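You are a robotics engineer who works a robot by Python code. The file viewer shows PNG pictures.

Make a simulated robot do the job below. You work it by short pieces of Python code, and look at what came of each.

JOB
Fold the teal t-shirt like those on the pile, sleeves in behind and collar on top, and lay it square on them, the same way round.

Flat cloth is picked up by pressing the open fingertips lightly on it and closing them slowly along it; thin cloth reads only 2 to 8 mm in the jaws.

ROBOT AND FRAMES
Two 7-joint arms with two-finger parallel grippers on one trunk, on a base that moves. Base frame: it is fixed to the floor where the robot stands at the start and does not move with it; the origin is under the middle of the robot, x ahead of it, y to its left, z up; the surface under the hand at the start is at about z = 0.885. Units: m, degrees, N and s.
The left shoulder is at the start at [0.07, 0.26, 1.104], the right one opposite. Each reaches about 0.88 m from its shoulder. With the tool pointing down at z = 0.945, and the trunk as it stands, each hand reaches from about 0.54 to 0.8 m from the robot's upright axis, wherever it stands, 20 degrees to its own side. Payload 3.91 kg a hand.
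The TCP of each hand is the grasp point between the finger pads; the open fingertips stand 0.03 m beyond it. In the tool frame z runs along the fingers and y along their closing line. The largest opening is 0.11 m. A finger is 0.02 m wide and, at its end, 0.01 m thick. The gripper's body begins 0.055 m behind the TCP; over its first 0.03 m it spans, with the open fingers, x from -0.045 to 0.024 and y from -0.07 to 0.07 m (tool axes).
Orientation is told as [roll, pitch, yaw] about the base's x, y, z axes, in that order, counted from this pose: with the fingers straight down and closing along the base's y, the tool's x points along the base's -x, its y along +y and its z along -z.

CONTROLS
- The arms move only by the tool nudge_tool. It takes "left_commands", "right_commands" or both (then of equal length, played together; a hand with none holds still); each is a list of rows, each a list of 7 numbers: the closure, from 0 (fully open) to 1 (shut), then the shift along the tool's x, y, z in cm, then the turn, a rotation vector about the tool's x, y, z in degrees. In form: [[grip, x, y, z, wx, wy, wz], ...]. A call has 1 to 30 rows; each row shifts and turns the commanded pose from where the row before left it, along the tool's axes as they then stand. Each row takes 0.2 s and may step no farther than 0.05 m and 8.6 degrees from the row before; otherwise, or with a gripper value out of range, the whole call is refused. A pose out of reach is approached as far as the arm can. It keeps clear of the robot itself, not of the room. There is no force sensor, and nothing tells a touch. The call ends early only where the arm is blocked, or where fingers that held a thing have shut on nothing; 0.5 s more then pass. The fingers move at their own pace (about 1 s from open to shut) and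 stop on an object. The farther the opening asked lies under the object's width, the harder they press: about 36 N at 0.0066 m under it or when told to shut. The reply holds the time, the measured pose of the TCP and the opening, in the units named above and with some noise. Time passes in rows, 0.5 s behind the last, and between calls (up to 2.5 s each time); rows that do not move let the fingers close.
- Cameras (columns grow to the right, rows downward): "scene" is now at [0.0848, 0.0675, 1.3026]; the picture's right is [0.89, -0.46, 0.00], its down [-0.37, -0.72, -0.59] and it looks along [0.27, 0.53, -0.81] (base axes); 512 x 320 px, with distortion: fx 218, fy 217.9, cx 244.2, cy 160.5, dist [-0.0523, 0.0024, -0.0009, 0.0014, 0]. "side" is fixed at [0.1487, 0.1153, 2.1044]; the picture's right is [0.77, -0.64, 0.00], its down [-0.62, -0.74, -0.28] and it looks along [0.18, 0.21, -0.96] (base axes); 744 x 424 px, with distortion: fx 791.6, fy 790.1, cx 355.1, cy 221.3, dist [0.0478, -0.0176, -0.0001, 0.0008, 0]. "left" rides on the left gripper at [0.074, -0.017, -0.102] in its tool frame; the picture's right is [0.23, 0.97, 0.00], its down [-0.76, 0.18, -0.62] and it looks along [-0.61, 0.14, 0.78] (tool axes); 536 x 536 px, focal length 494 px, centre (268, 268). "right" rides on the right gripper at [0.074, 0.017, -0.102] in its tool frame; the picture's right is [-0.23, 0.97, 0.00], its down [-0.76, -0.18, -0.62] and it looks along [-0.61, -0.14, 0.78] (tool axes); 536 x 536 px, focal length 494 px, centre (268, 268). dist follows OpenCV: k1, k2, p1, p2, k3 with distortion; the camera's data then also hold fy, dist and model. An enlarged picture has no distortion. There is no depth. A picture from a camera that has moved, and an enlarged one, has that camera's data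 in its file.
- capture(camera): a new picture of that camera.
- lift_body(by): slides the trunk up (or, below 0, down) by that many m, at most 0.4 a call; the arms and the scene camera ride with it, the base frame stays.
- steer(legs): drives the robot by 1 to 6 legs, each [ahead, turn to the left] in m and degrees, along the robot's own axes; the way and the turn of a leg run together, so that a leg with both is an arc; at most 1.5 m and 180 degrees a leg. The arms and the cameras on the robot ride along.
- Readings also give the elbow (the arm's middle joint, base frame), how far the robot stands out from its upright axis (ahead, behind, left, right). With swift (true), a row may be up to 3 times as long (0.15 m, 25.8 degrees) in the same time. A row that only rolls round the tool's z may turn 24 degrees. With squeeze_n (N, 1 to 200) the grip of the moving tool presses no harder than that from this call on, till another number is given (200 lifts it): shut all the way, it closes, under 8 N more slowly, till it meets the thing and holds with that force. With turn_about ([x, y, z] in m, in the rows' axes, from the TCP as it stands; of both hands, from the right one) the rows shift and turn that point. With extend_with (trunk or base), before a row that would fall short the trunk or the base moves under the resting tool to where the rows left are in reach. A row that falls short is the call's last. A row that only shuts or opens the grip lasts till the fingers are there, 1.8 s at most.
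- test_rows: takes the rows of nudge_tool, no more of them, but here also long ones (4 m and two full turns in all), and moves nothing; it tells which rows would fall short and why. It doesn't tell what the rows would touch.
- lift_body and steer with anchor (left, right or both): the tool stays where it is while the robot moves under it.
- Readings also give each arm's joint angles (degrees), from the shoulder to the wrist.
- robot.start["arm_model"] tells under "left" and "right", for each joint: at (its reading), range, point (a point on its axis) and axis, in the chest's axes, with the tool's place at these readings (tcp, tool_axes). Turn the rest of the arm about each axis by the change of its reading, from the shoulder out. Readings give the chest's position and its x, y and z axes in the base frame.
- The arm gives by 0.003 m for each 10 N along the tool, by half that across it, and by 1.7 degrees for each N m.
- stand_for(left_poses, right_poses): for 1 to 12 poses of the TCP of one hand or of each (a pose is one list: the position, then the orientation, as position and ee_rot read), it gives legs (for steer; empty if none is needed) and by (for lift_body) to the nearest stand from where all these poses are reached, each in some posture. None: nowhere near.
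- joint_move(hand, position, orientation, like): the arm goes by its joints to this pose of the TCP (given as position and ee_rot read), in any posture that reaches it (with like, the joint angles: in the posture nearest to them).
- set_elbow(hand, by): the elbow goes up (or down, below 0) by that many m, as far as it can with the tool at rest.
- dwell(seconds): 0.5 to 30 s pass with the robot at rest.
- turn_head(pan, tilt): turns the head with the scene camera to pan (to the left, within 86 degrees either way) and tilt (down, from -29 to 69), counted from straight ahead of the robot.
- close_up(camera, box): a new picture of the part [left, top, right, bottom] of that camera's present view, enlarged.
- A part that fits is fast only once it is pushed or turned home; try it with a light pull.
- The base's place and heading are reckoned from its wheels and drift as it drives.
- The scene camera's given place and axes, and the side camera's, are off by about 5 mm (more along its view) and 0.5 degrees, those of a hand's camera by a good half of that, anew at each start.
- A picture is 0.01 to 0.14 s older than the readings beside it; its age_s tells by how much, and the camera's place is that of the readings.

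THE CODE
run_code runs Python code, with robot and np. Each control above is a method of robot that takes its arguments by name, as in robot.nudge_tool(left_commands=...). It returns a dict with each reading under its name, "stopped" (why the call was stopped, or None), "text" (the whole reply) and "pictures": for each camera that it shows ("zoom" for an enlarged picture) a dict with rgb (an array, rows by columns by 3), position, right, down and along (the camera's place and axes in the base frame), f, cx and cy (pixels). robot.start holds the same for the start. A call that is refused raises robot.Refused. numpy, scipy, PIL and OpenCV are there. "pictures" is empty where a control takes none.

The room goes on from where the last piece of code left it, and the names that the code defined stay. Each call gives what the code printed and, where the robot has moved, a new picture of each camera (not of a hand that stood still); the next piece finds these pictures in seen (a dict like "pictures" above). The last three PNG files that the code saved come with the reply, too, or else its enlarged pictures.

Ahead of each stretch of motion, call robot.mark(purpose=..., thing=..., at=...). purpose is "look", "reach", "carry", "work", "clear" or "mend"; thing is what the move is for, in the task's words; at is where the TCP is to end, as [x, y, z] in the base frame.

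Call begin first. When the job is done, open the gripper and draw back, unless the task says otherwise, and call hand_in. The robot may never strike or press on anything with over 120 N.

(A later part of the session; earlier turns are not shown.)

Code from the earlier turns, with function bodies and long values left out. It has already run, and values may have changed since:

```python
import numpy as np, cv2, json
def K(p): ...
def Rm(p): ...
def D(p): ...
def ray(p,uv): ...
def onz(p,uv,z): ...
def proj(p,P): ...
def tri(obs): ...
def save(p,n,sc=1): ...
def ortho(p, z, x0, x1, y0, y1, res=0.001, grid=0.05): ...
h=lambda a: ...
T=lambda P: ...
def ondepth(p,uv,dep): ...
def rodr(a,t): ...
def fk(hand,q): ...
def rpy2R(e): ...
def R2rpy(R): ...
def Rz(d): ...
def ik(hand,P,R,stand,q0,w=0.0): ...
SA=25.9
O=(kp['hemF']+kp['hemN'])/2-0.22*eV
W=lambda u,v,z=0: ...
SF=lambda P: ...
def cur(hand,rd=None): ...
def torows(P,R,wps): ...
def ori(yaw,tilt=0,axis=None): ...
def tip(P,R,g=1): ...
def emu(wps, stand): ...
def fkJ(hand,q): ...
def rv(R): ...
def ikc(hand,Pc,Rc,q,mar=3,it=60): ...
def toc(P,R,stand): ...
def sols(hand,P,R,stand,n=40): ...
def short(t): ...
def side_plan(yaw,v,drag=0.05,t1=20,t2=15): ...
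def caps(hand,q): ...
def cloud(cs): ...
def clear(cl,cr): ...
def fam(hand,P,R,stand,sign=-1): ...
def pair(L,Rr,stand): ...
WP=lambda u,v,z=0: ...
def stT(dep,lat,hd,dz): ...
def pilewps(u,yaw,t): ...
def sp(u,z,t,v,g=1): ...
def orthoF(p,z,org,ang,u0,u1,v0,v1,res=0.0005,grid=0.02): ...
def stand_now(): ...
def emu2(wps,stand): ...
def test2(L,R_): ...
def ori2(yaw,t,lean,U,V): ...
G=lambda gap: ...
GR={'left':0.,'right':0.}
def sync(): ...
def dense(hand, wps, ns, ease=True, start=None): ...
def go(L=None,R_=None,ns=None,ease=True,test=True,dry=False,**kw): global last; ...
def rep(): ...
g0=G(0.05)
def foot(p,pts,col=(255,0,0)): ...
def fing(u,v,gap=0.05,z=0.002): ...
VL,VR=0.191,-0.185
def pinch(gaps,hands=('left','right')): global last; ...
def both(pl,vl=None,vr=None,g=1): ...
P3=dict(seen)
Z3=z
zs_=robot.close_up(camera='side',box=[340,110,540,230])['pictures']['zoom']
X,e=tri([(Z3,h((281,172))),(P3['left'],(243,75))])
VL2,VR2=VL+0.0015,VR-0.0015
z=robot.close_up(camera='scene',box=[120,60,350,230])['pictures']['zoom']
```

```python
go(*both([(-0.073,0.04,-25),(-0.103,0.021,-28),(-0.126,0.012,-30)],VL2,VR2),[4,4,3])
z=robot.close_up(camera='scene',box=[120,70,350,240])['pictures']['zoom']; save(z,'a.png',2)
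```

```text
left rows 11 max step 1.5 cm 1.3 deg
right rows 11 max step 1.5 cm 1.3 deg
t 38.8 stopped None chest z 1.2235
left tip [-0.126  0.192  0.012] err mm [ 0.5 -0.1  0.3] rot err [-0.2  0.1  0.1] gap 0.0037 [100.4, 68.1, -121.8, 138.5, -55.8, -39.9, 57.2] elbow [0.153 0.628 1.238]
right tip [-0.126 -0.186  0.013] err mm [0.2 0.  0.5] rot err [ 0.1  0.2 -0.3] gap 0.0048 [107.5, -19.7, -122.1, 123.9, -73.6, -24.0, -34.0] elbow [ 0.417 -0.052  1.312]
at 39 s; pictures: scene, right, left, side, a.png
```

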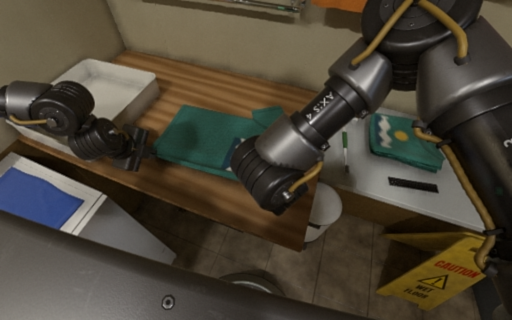

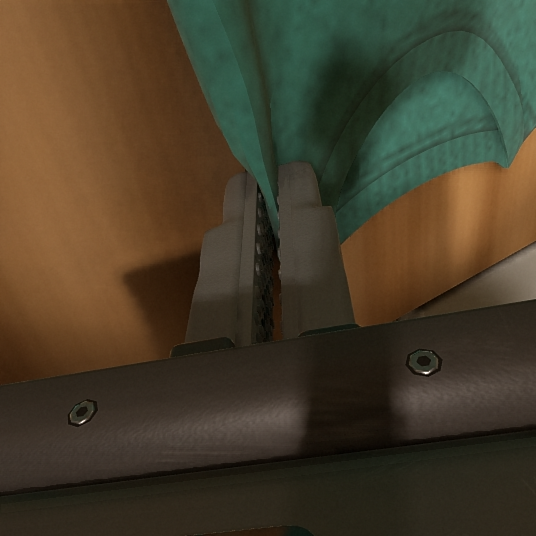

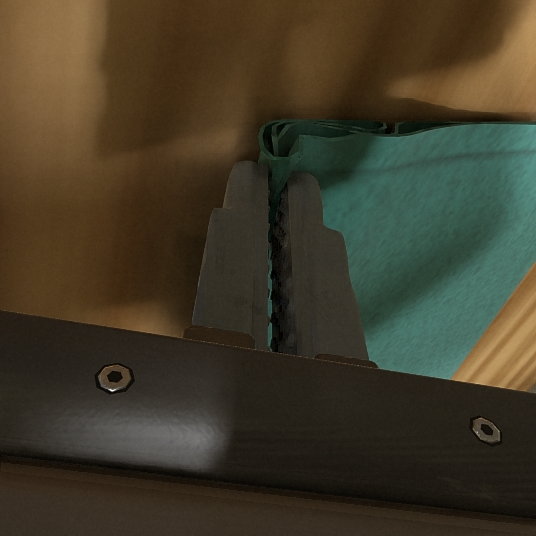

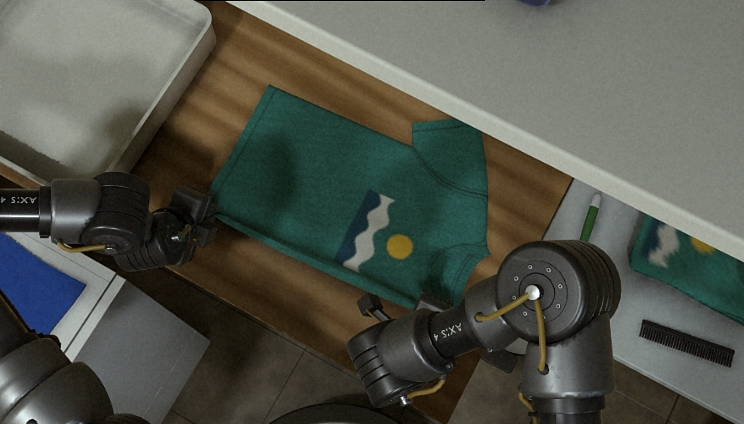

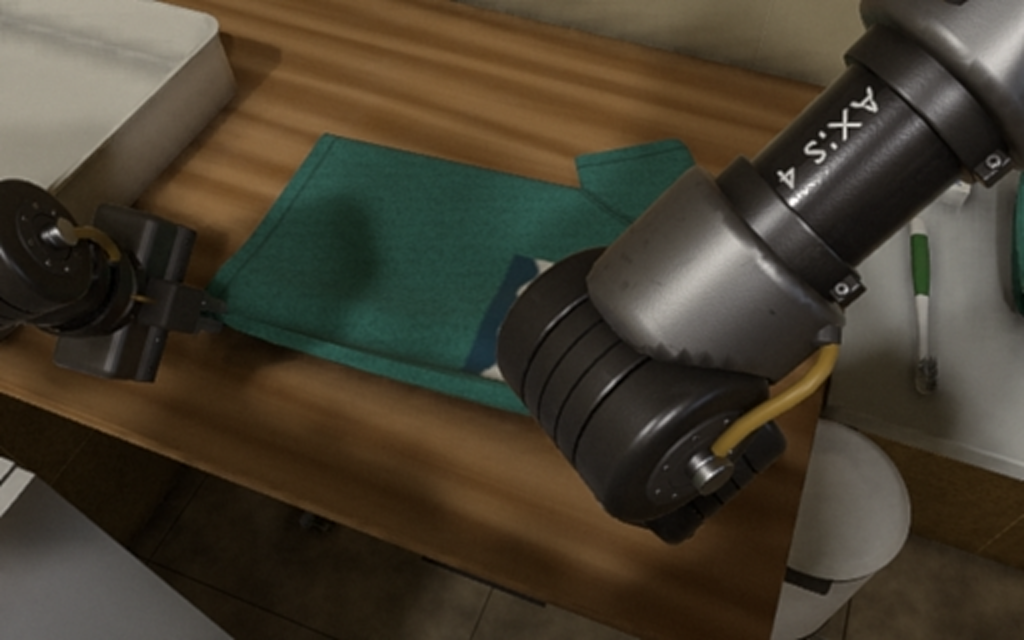

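```python
P4=dict(seen)
print('far hem',SF(onz(P4['side'],(270,85),0.888)),'far pit',SF(onz(P4['side'],(412,146),0.888)),'sun',SF(onz(P4['side'],(399.5,247.5),0.891)),'collar far',SF(onz(P4['side'],(489,255),0.888)))
def both2(pl,vl,vr):
    return [sp(*p[:3],vl,p[3]) for p in pl],[sp(*p[:3],vr,p[3]) for p in pl]
robot.mark(purpose='clear',thing='the teal t-shirt, near fold',at=[float(x) for x in sp(-0.145,0.05,-22,VR)[0]])
last=robot.nudge_tool(left_commands=[[G(0.02),0,0,0,0,0,0]],right_commands=[[G(0.02),0,0,0,0,0,0]]); GR['left']=GR['right']=G(0.02)
robot.mark(purpose='reach',thing='the teal t-shirt, far side at hem and shoulder',at=[float(x) for x in sp(0.04,0.0,0,VR)[0]])
go(*both2([(-0.143,0.045,-24,G(0.028)),(-0.07,0.07,-12,G(0.04)),(0.04,0.035,0,g0)],VL,VR),[5,5,7])
```

```text
far hem [0.116 0.211 0.003] far pit [ 0.114 -0.049  0.003] sun [-0.054 -0.099  0.006] collar far [-0.006 -0.232  0.003]
left rows 17 max step 3.3 cm 3.7 deg
right rows 17 max step 3.3 cm 3.7 deg
t 43.6 stopped None chest z 1.224
left tip [0.04  0.191 0.035] err mm [-0.  -0.3  0.5] rot err [-0.1 -0.  -0.1] gap 0.049 [104.1, 34.5, -122.5, 77.3, -68.5, 16.7, 39.9] elbow [0.326 0.502 1.287]
right tip [ 0.039 -0.185  0.035] err mm [-0.5 -0.8 -0. ] rot err [0.1 0.2 0.2] gap 0.0507 [103.6, -6.3, -122.2, 69.0, -62.3, 24.4, -100.1] elbow [ 0.459 -0.133  1.295]
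at 44 s; pictures: scene, right, left, side
```

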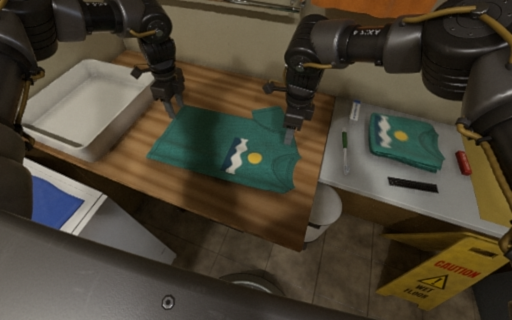

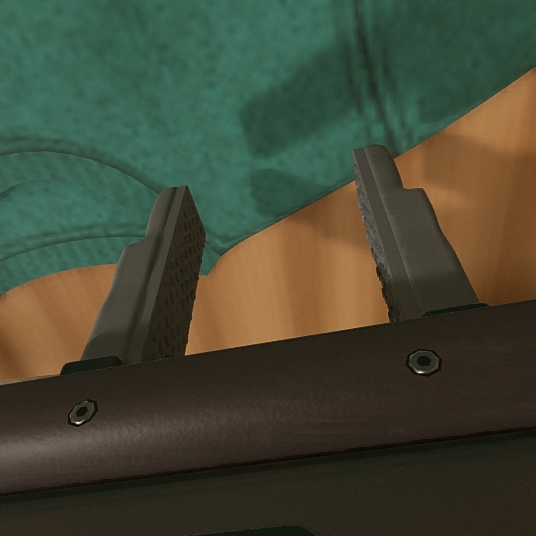

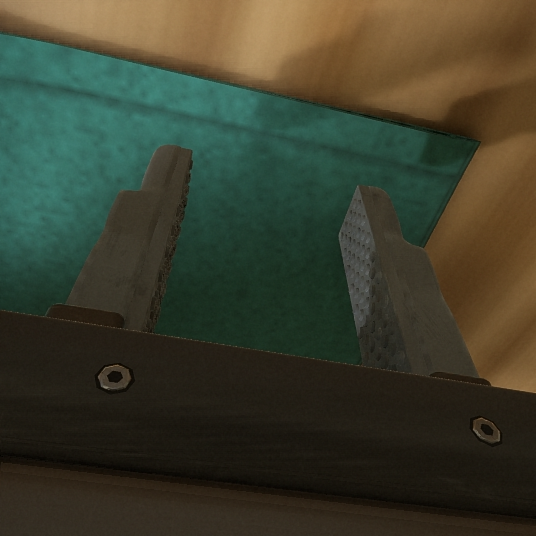

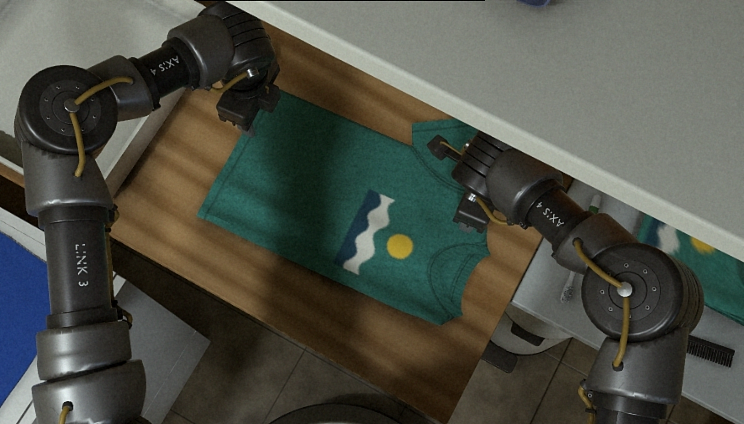

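```python
P5=dict(seen)
zs_=robot.close_up(camera='side',box=[180,60,520,340])['pictures']['zoom']
zc=robot.close_up(camera='scene',box=[135,90,320,205])['pictures']['zoom']
save(orthoF(zs_,0.89,O,SA,-0.2,0.24,-0.27,0.25,0.0005,0.02),'a.png')
save(zc,'b.png',2)
save(np.hstack([orthoF(P5['left'],0.888,O,SA,-0.05,0.15,0.1,0.26,0.0004,0.02),orthoF(P5['right'],0.888,O,SA,-0.05,0.15,-0.26,-0.1,0.0004,0.02)]),'c.png')
```

```text
at 44 s; pictures: a.png, b.png, c.png
```

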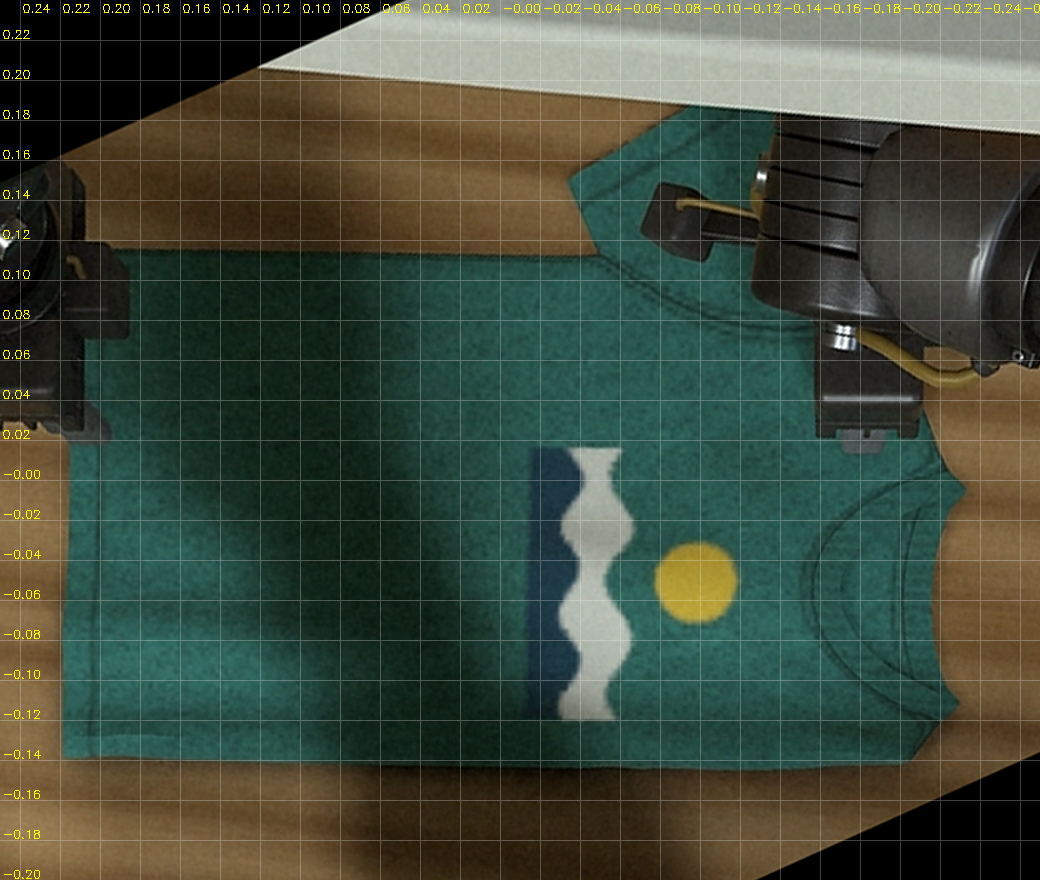

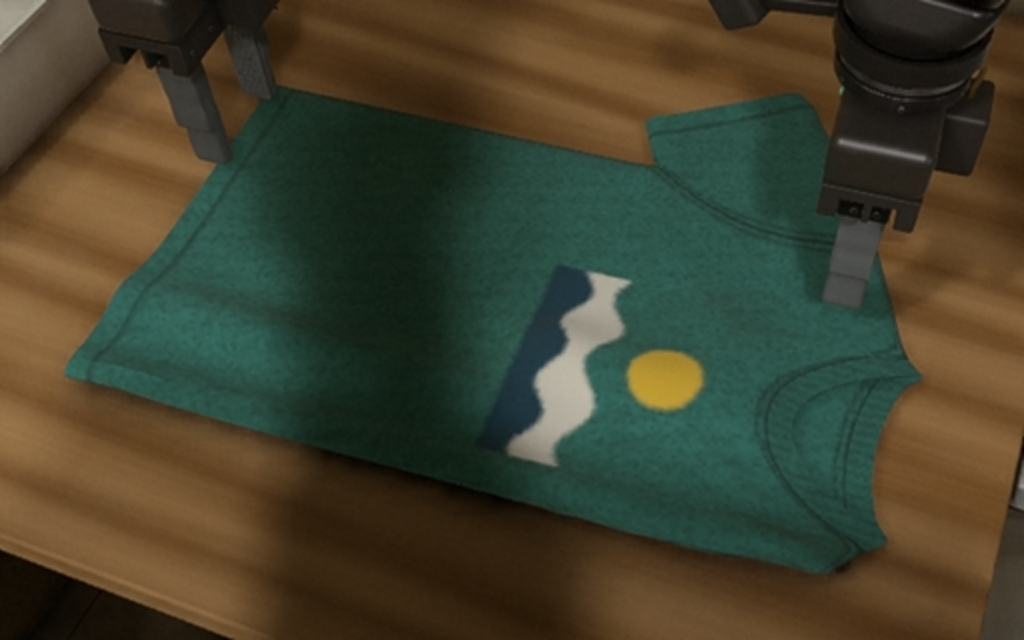

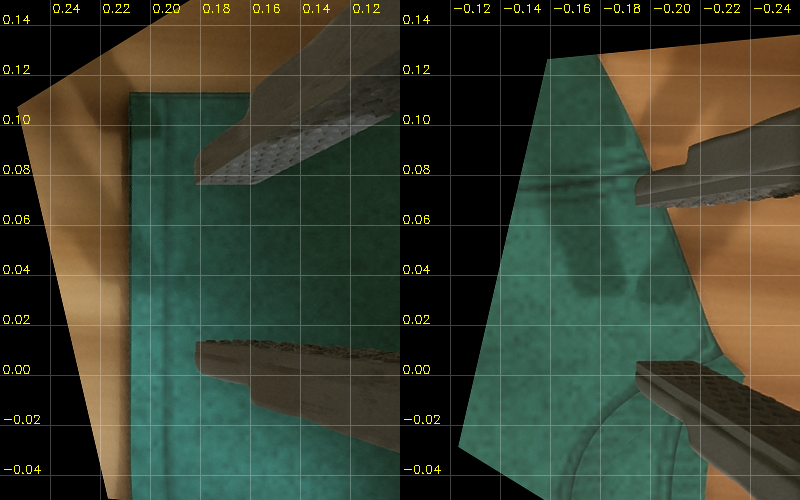

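```python
VL,VR=0.188,-0.187; DU=0.003
def both3(pl,dv=0):
    return [sp(p[0]+DU,p[1],p[2],VL+dv,p[3] if len(p)>3 else 1) for p in pl],[sp(p[0]-DU,p[1],p[2],VR-dv,p[3] if len(p)>3 else 1) for p in pl]
uc=0.041
future=[(uc,0,0),(uc-0.0225,0,0),(-0.05,0.09,0),(-0.148,0.162,5),(-0.135,0.145,15),(-0.05,0.065,22),(-0.005,0.026,24),(0.022,0.014,24),(0.036,0.05,18)]
print(short(test2(*both3(future))))
go(*both3([(uc,0.0,0,g0)]),[6])
robot.mark(purpose='work',thing='the teal t-shirt, pinch the far fold line',at=[float(x) for x in sp(uc-0.0225,0,0,VR)[0]])
gaps=[0.045,0.040,0.035,0.030,0.025,0.020,0.014]
go(*both3([(uc-(0.05-g)/2,0,0,G(g)) for g in gaps]+[(uc-0.0225,0,0,1)]),[1]*8,ease=False)
```

```text
left hand would fall short: row 8 (row 8: joint 3, 5 at its end (1 is at the shoulder); short by 0.017 m and 0.0 degrees; another posture of the arm r ; right hand would fall short: row 8 (row 8: joint 3 at its end (1 is at the shoulder); short by 0.01 m and 0.0 degrees; another posture of the arm reac
left rows 6 max step 0.9 cm 0.0 deg
right rows 6 max step 0.9 cm 0.0 deg
t 45.5 stopped None chest z 1.2241
left tip [0.044 0.188 0.002] err mm [ 0.1 -0.4  1.7] rot err [-0.1 -0.  -0.1] gap 0.049 [100.0, 33.4, -122.5, 74.8, -65.9, 15.0, 39.5] elbow [0.335 0.495 1.265]
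right tip [ 0.037 -0.187  0.002] err mm [-0.5 -0.1  1.9] rot err [0.2 0.1 0.1] gap 0.0496 [100.1, -6.5, -123.5, 68.2, -60.5, 21.8, -100.0] elbow [ 0.462 -0.13   1.273]
left rows 8 max step 0.5 cm 0.0 deg
right rows 8 max step 0.5 cm 0.0 deg
t 47.6 stopped None chest z 1.224
left tip [0.022 0.188 0.002] err mm [0.8 0.2 1.8] rot err [-0.2 -0.1  0. ] gap 0.0048 [100.6, 36.7, -121.3, 81.5, -66.3, 12.1, 42.4] elbow [0.321 0.512 1.267]
right tip [ 0.016 -0.187  0.002] err mm [0.5 0.2 2.1] rot err [ 0.3 -0.2 -0. ] gap 0.0054 [100.6, -4.7, -121.3, 75.0, -60.9, 18.0, -95.8] elbow [ 0.465 -0.141  1.277]
at 48 s; pictures: scene, right, left, side
```

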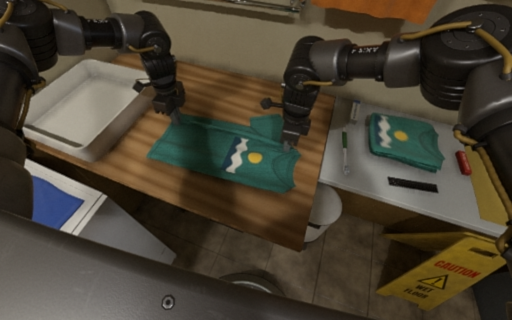

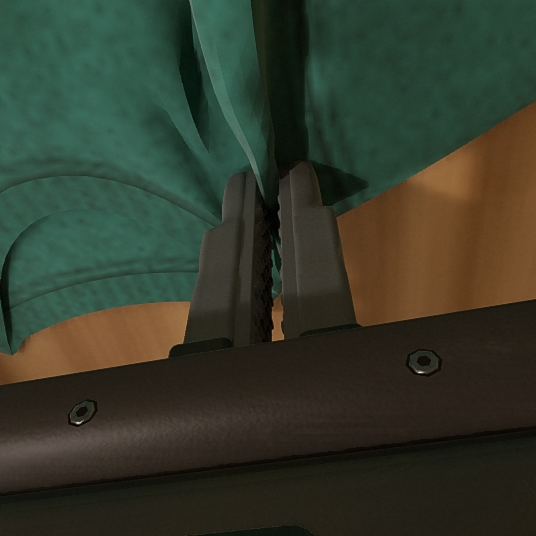

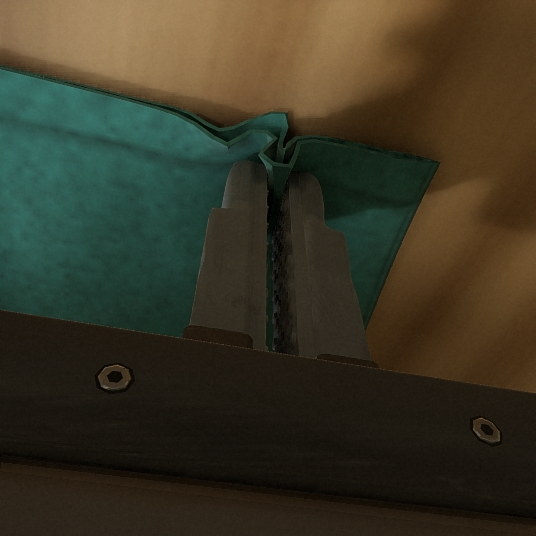

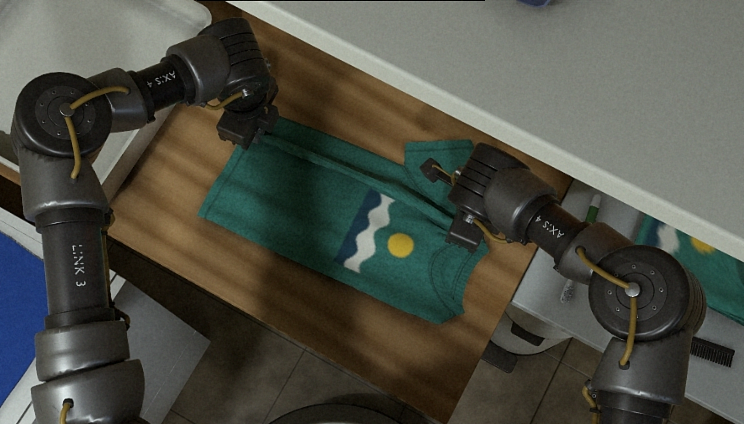

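```python
robot.mark(purpose='work',thing='the teal t-shirt, fold the far side in behind',at=[float(x) for x in sp(-0.148,0.16,5,VR)[0]])
go(*both3([(0.008,0.022,0),(-0.06,0.098,0),(-0.148,0.160,6)],0.0015),[3,6,7])
z=robot.close_up(camera='scene',box=[100,70,350,240])['pictures']['zoom']; save(z,'a.png',2)
zs_=robot.close_up(camera='side',box=[160,110,520,350])['pictures']['zoom']; save(zs_,'b.png',2)
```

```text
left rows 16 max step 2.9 cm 1.2 deg
right rows 16 max step 2.9 cm 1.2 deg
t 51.4 stopped None chest z 1.2234
left tip [-0.145  0.189  0.161] err mm [ 0.3 -0.   0.5] rot err [-0.1 -0.  -0. ] gap 0.0044 [133.3, 49.5, -129.2, 121.2, -75.8, 26.0, 61.5] elbow [0.201 0.564 1.39 ]
right tip [-0.151 -0.189  0.16 ] err mm [-0.4 -0.5  0.1] rot err [ 0.  -0.1 -0.2] gap 0.0051 [117.7, 2.8, -100.8, 111.5, -68.3, 27.7, -66.3] elbow [ 0.439 -0.191  1.394]
at 53 s; pictures: scene, right, left, side, a.png, b.png
```

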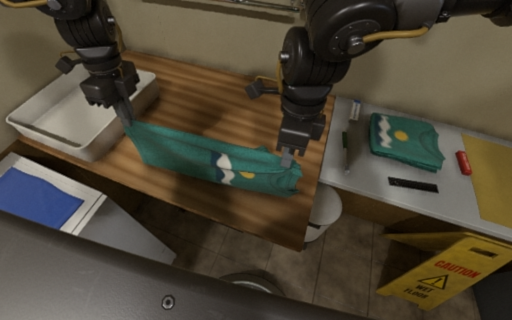

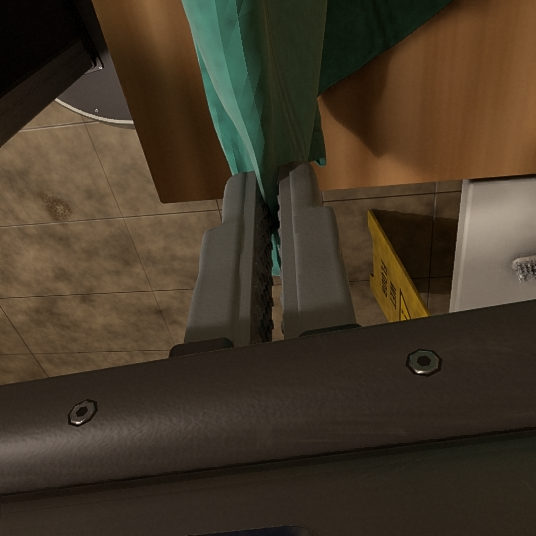

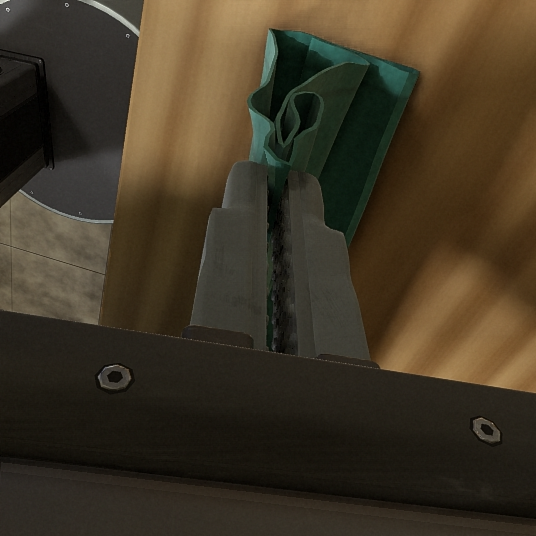

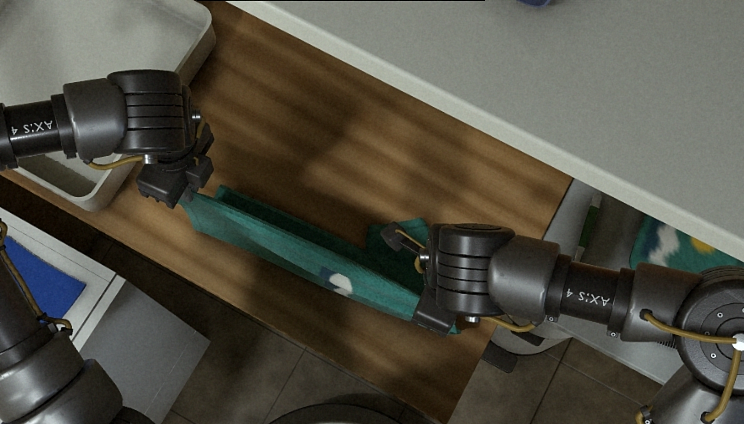

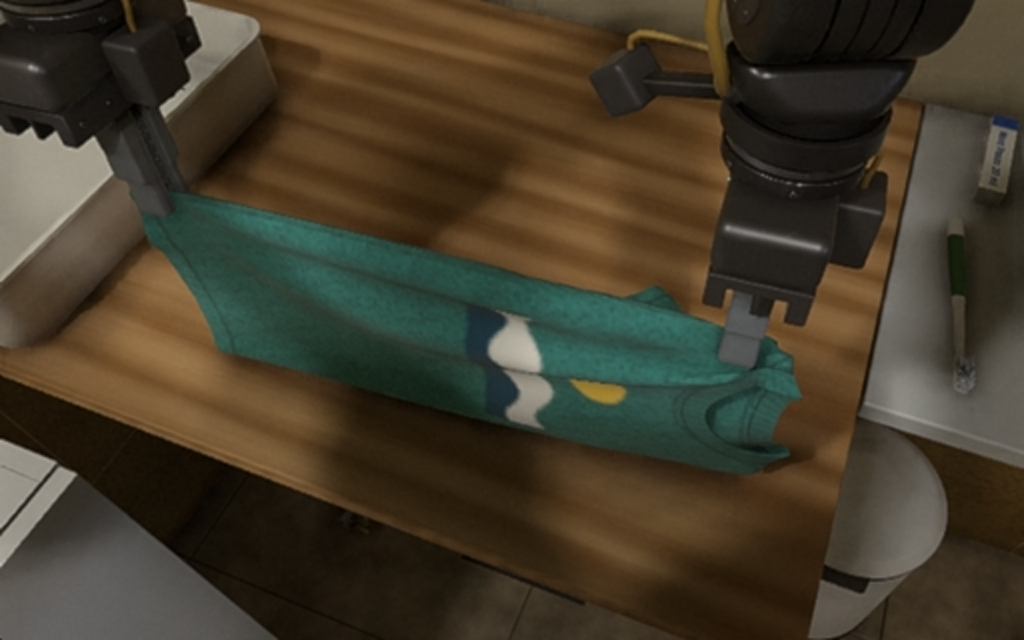

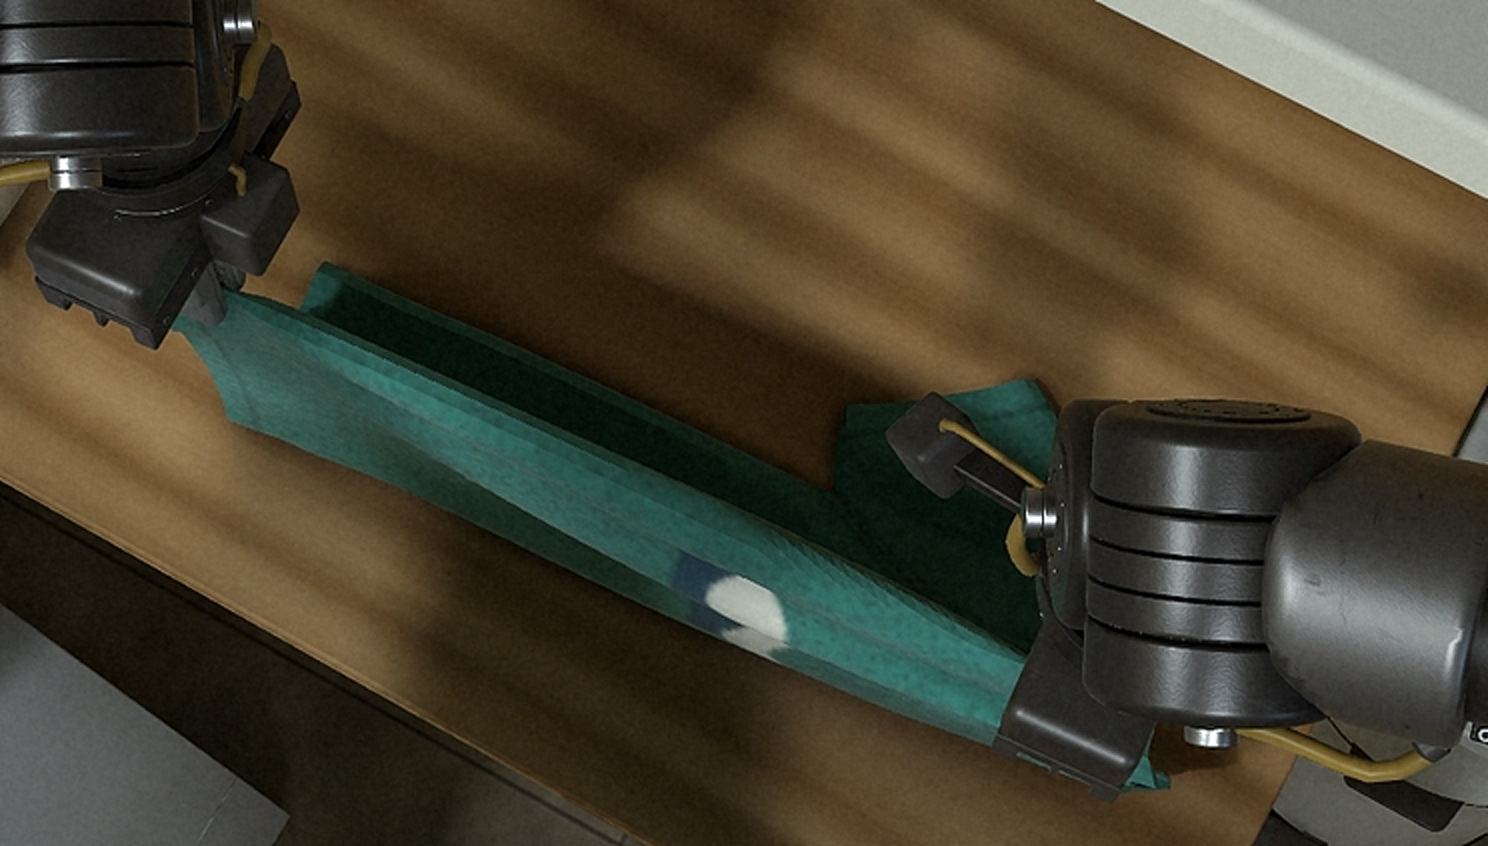

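```python
P6=dict(seen)
def bright(p,gam=0.6): return (255*(p['rgb']/255.)**gam).astype(np.uint8)
z=robot.close_up(camera='right',box=[170,0,440,270])['pictures']['zoom']; save(bright(z),'a.png',2); ZR=z
z=robot.close_up(camera='left',box=[220,10,440,230])['pictures']['zoom']; save(bright(z),'b.png',2); ZL=z
print('first flap hem corner',SF(onz(P6['left'],(420,71),0.888)),'crease',SF(onz(P6['left'],(270,29),0.888)),'sleeve1 tip',SF(onz(zs_,h((1033,379)),0.888)),'pit1',SF(onz(zs_,h((835,490)),0.888)))
for zz in (0.005,0.02,0.05): print(zz,[proj(P6['right'],W(u,-0.122,zz))[0] for u in(-0.15,-0.13,-0.11)])
```

```text
first flap hem corner [-0.077  0.199  0.003] crease [-0.163  0.199  0.003] sleeve1 tip [ 0.007 -0.112  0.003] pit1 [-0.077 -0.051  0.003]
0.005 [array([ 271.642, -109.283]), array([ 314.594, -121.912]), array([ 359.3  , -135.057])]
0.02 [array([ 268.395, -107.426]), array([ 313.606, -120.7  ]), array([ 360.765, -134.547])]
0.05 [array([ 260.745, -103.05 ]), array([ 311.269, -117.835]), array([ 364.241, -133.335])]
at 53 s; pictures: a.png, b.png
```

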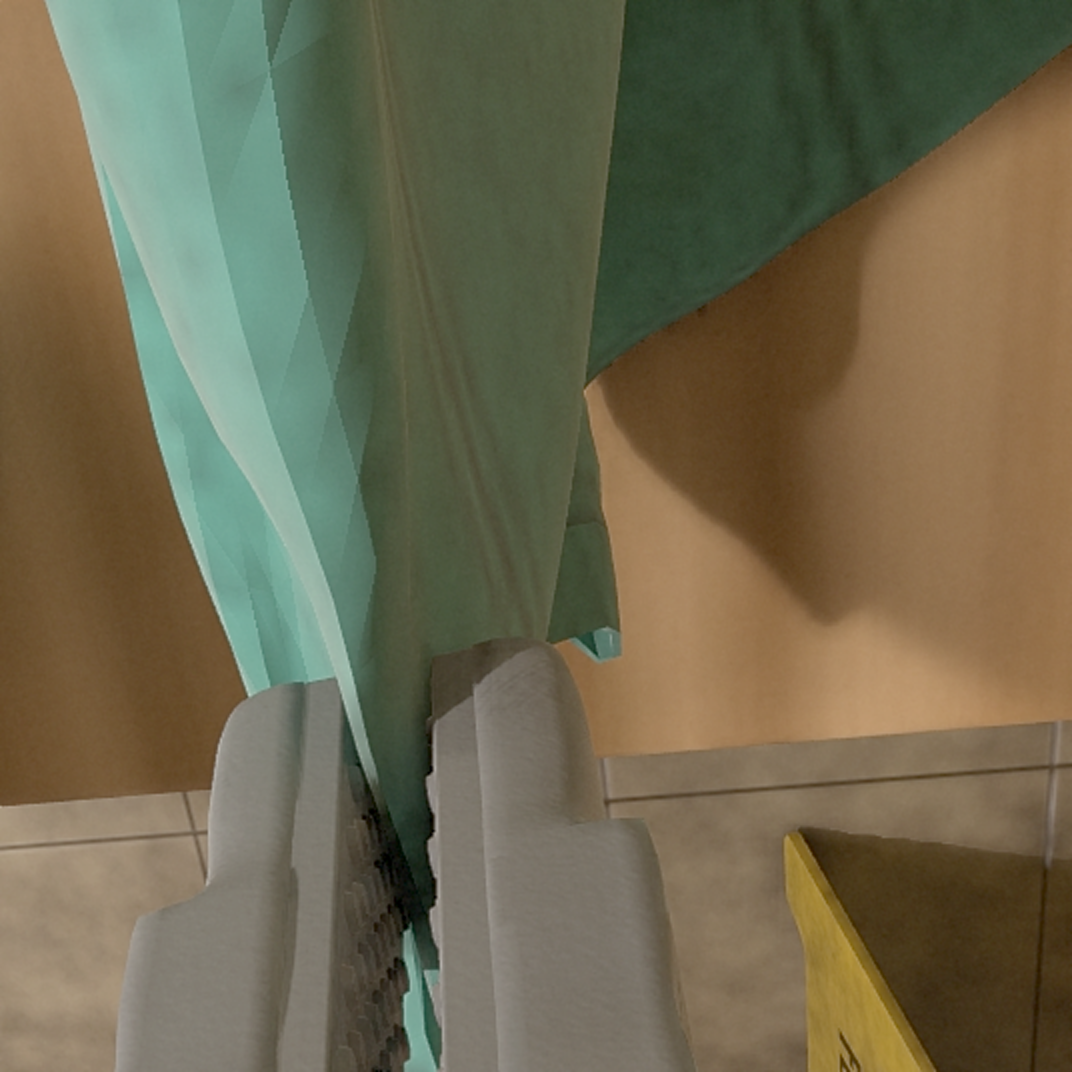

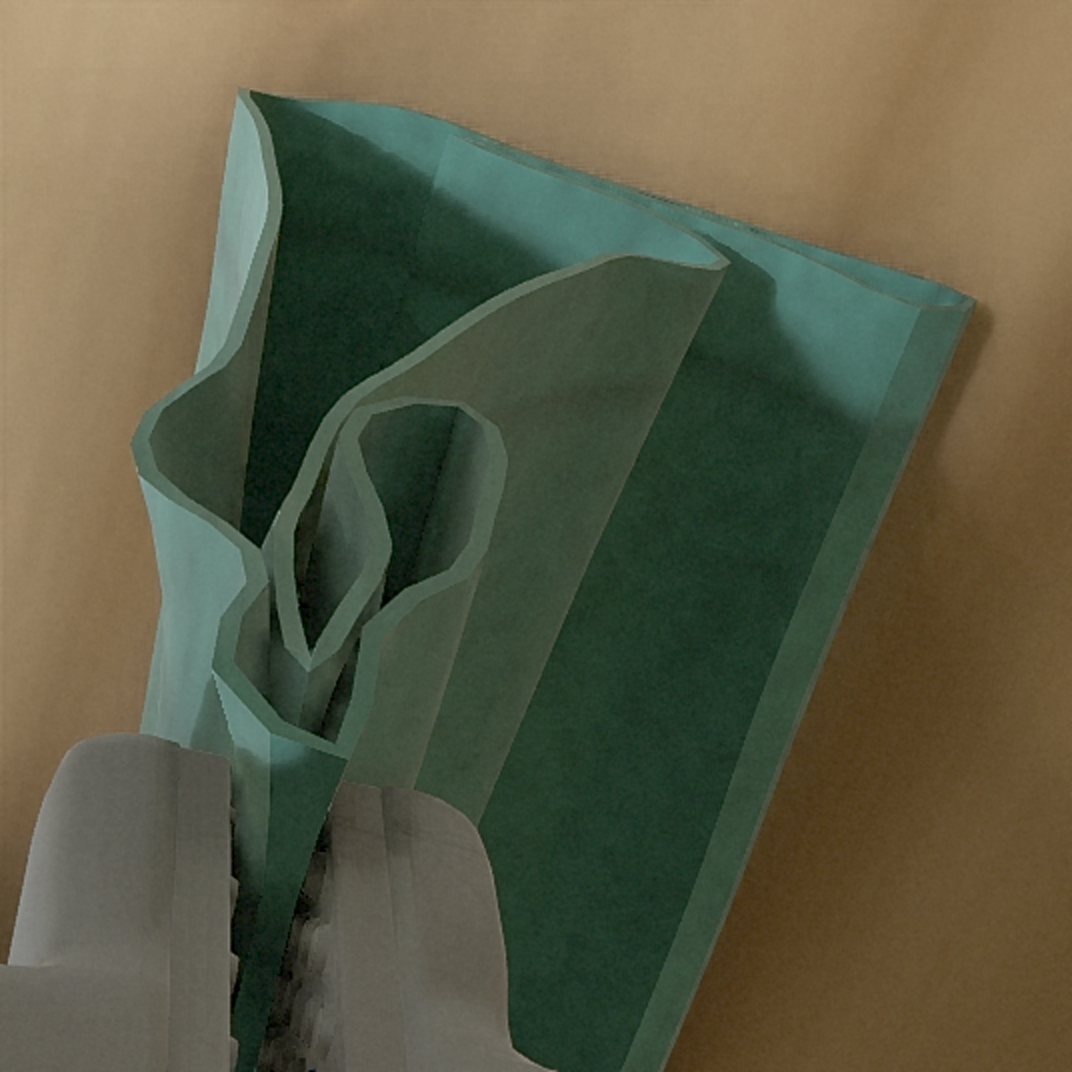

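```python
z=robot.close_up(camera='side',box=[330,200,470,330])['pictures']['zoom']; save(bright(z,0.45),'a.png',2)
save(orthoF(zs_,0.888,O,SA,-0.22,0.08,-0.27,0.27,0.0005,0.02),'b.png')
for zz in (0.003,0.01,0.02): print(zz,[SF(onz(ZL,h(uv),0.885+zz)) for uv in [(243,92),(450,135),(725,262),(975,300)]])
print(SF(tri([(ZL,h((975,300))),(zs_,h((325,262)))])[0]),SF(tri([(ZL,h((243,92))),(zs_,h((232,420)))])[0]))
```

```text
0.003 [array([-0.163,  0.199,  0.003]), array([-0.139,  0.2  ,  0.003]), array([-0.105,  0.195,  0.003]), array([-0.076,  0.198,  0.003])]
0.01 [array([-0.162,  0.2  ,  0.01 ]), array([-0.139,  0.202,  0.01 ]), array([-0.106,  0.197,  0.01 ]), array([-0.078,  0.2  ,  0.01 ])]
0.02 [array([-0.162,  0.202,  0.02 ]), array([-0.14 ,  0.204,  0.02 ]), array([-0.108,  0.199,  0.02 ]), array([-0.081,  0.202,  0.02 ])]
[-0.079  0.202  0.018] [-0.162  0.204  0.025]
at 53 s; pictures: a.png, b.png
```

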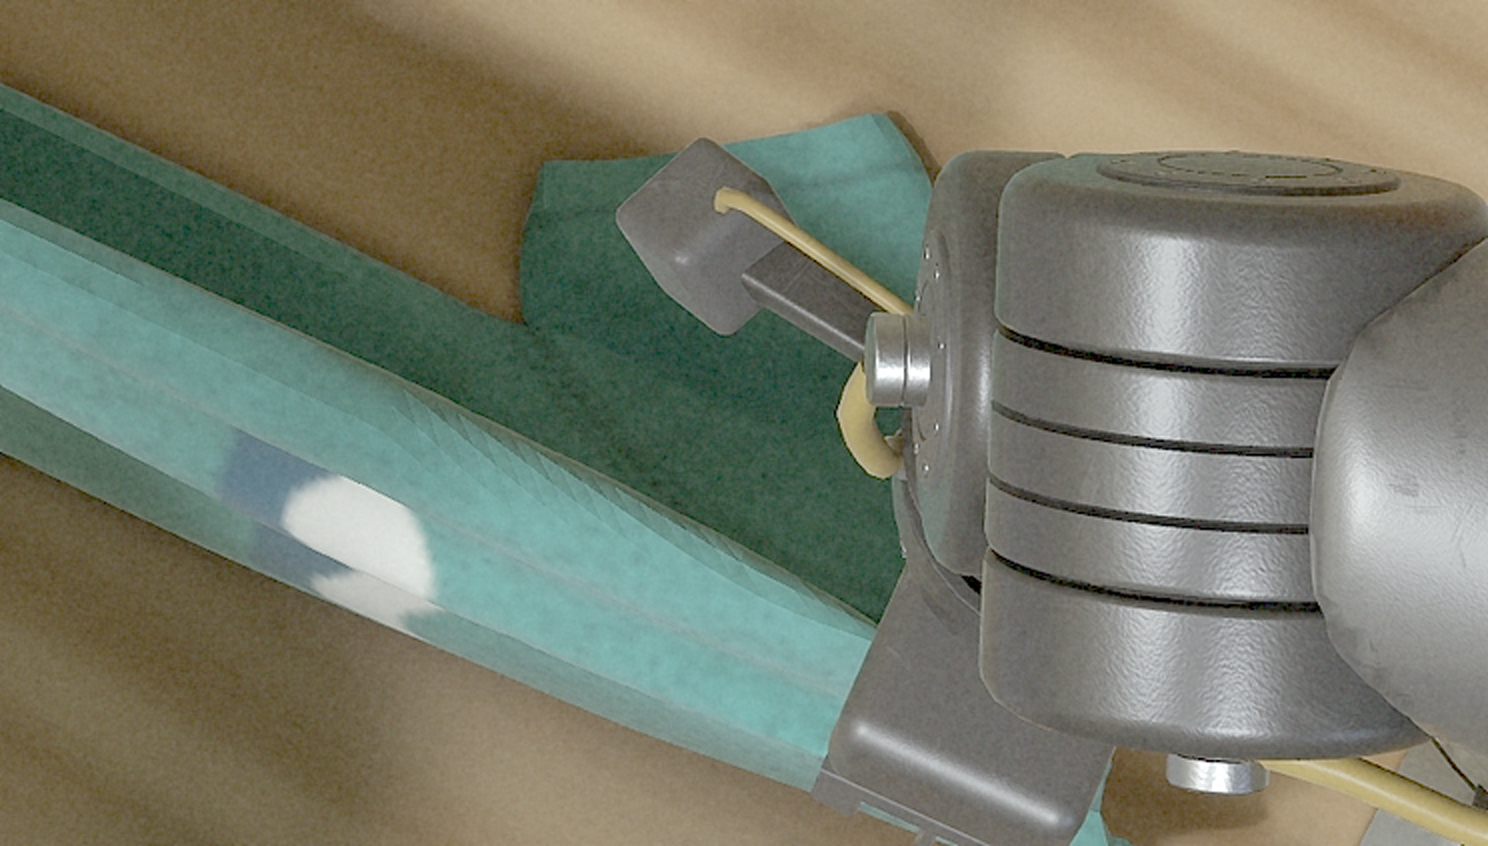

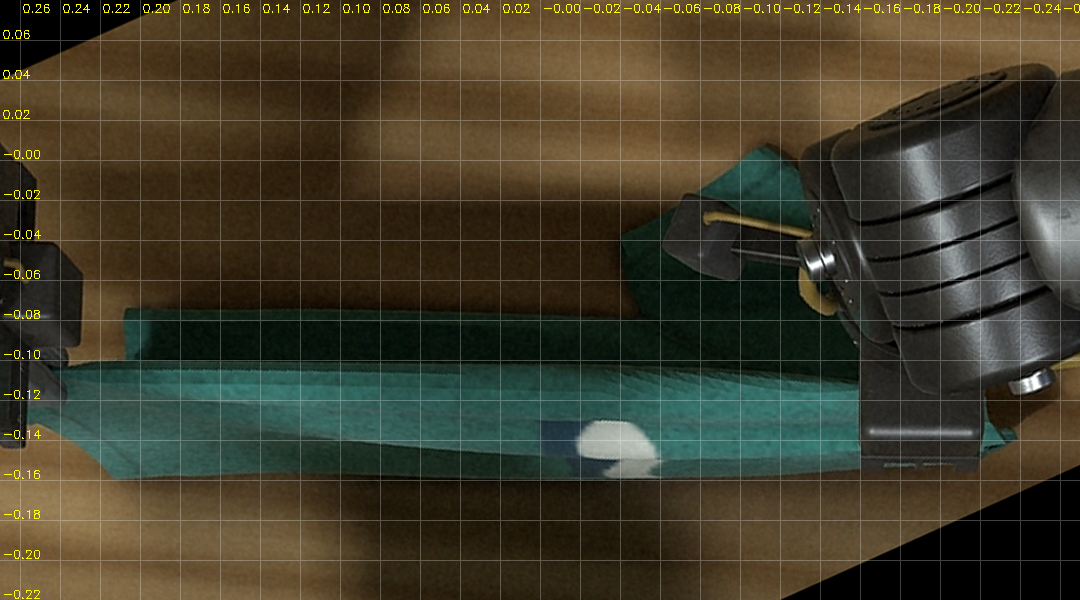

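```python
for t in (20,18,16):
    print(t,short(test2(*both3([(-0.108,0.136,15),(-0.05,0.068,20),(-0.025,0.04,20),(0.003,0.022,t),(0.023,0.013,t)],0.0015))))
go(*both3([(-0.11,0.136,16),(-0.052,0.068,21)],0.0015),[5,7])
z=robot.close_up(camera='scene',box=[120,70,350,240])['pictures']['zoom']; save(z,'a.png',2)
z=robot.close_up(camera='left',box=[100,0,400,300])['pictures']['zoom']; save(bright(z),'b.png',2)
```

```text
20 OK
18 OK
16 OK
left rows 12 max step 1.8 cm 2.8 deg
right rows 12 max step 1.8 cm 2.8 deg
t 55.5 stopped None chest z 1.2235
left tip [-0.049  0.189  0.068] err mm [ 0.5 -0.2 -0.1] rot err [0.3 0.1 0. ] gap 0.0044 [111.3, 28.6, -136.6, 79.8, -75.5, 38.7, 38.4] elbow [0.337 0.472 1.327]
right tip [-0.055 -0.188  0.068] err mm [-0.3 -0.1 -0.4] rot err [ 0.1 -0.  -0.1] gap 0.0051 [105.9, -5.0, -120.0, 74.2, -66.8, 44.2, -98.5] elbow [ 0.457 -0.139  1.311]
at 56 s; pictures: scene, right, left, side, a.png, b.png
```

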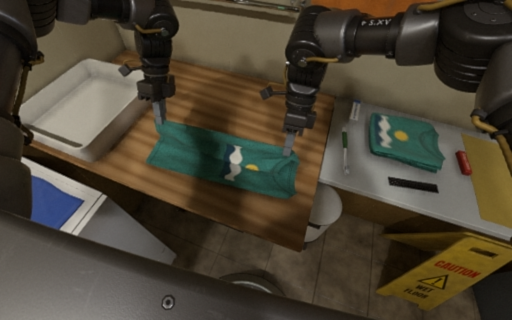

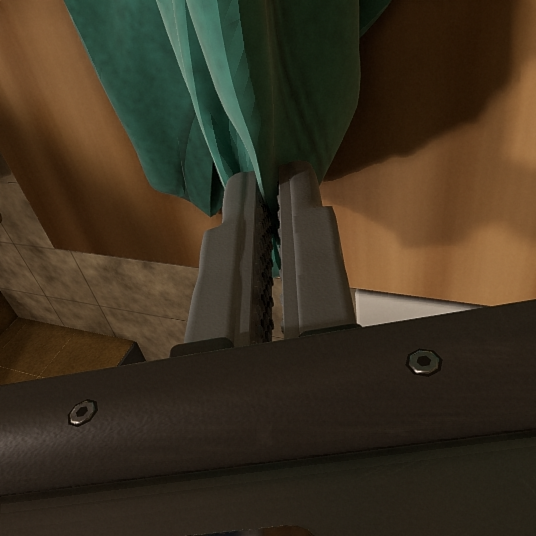

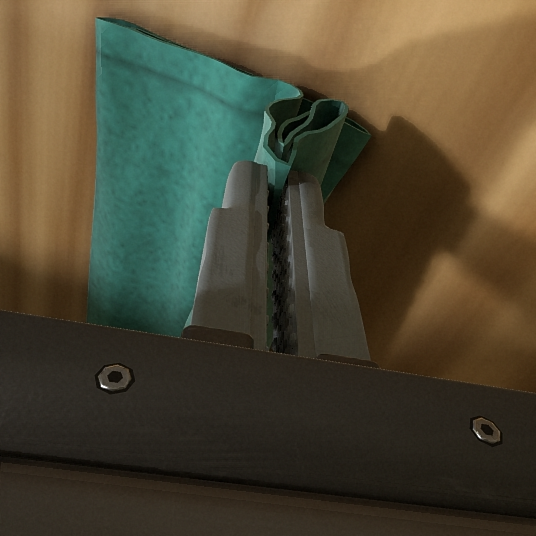

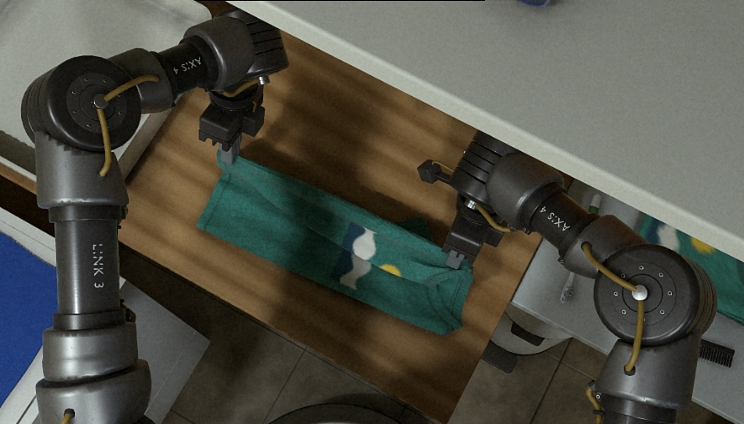

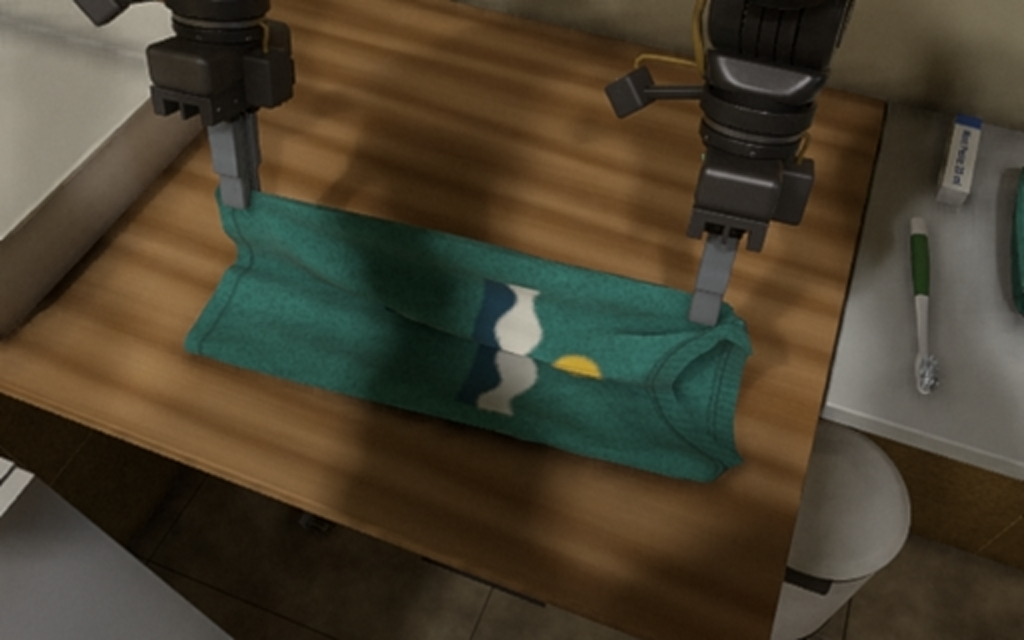

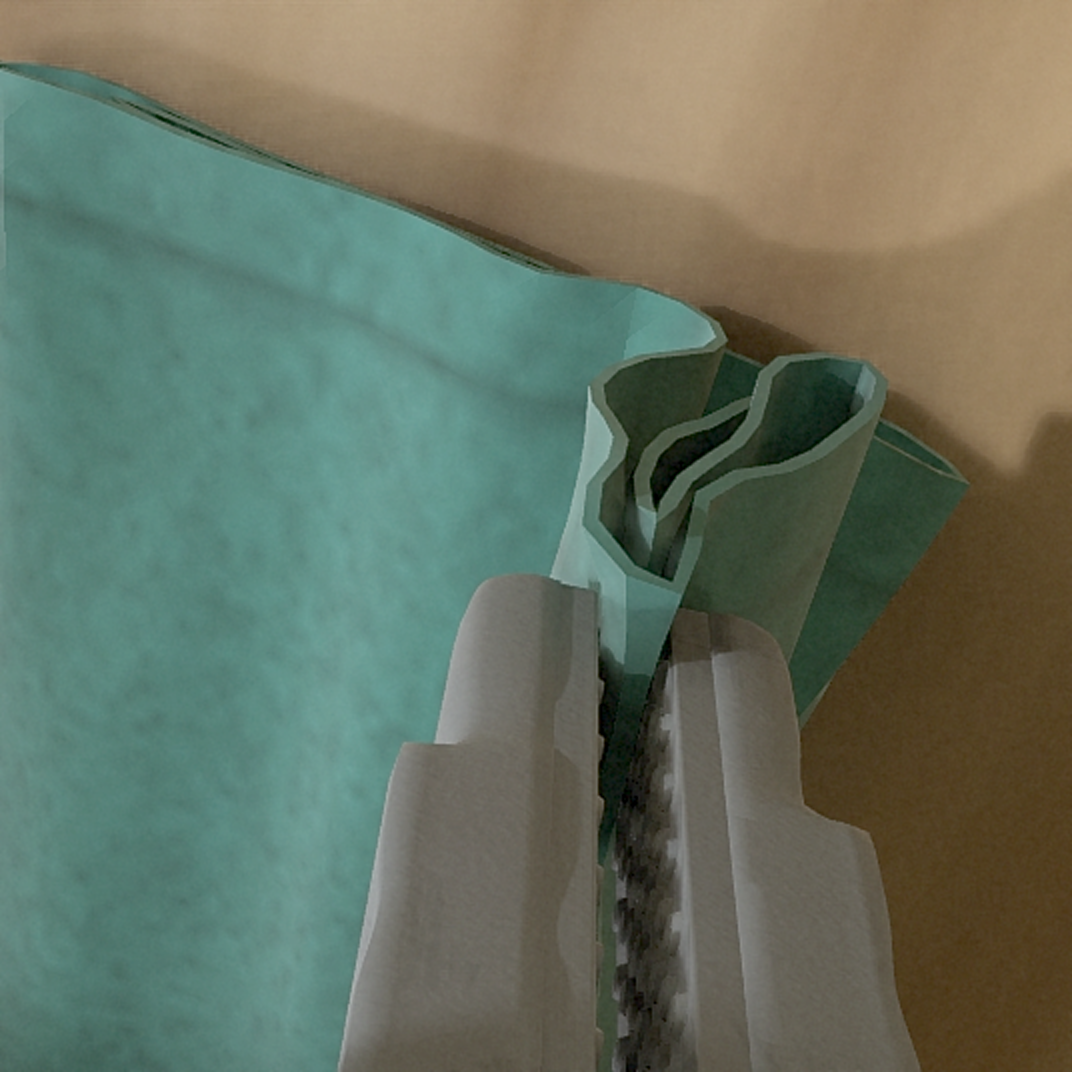

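```python
P7=dict(seen)
for zz in (0.003,0.015,0.03): print(zz,[SF(onz(P7['left'],uv,0.885+zz)) for uv in [(96,18),(302,96),(347,107),(371,136)]])
zs_=robot.close_up(camera='side',box=[160,110,520,350])['pictures']['zoom']
im=orthoF(zs_,0.89,O,SA,-0.22,0.08,-0.27,0.27,0.0005,0.02); save((255*(im/255.)**0.6).astype(np.uint8),'a.png')
z=robot.close_up(camera='left',box=[260,60,400,200])['pictures']['zoom']; save(bright(z,0.5),'b.png',2)
z=robot.close_up(camera='right',box=[170,0,440,270])['pictures']['zoom']; save(bright(z),'c.png',2)
```

```text
0.003 [array([-0.158,  0.2  ,  0.003]), array([-0.061,  0.199,  0.003]), array([-0.042,  0.201,  0.003]), array([-0.029,  0.193,  0.003])]
0.015 [array([-0.149,  0.203,  0.015]), array([-0.058,  0.203,  0.015]), array([-0.041,  0.204,  0.015]), array([-0.029,  0.197,  0.015])]
0.03 [array([-0.138,  0.208,  0.03 ]), array([-0.055,  0.207,  0.03 ]), array([-0.039,  0.209,  0.03 ]), array([-0.028,  0.203,  0.03 ])]
at 56 s; pictures: a.png, b.png, c.png
```

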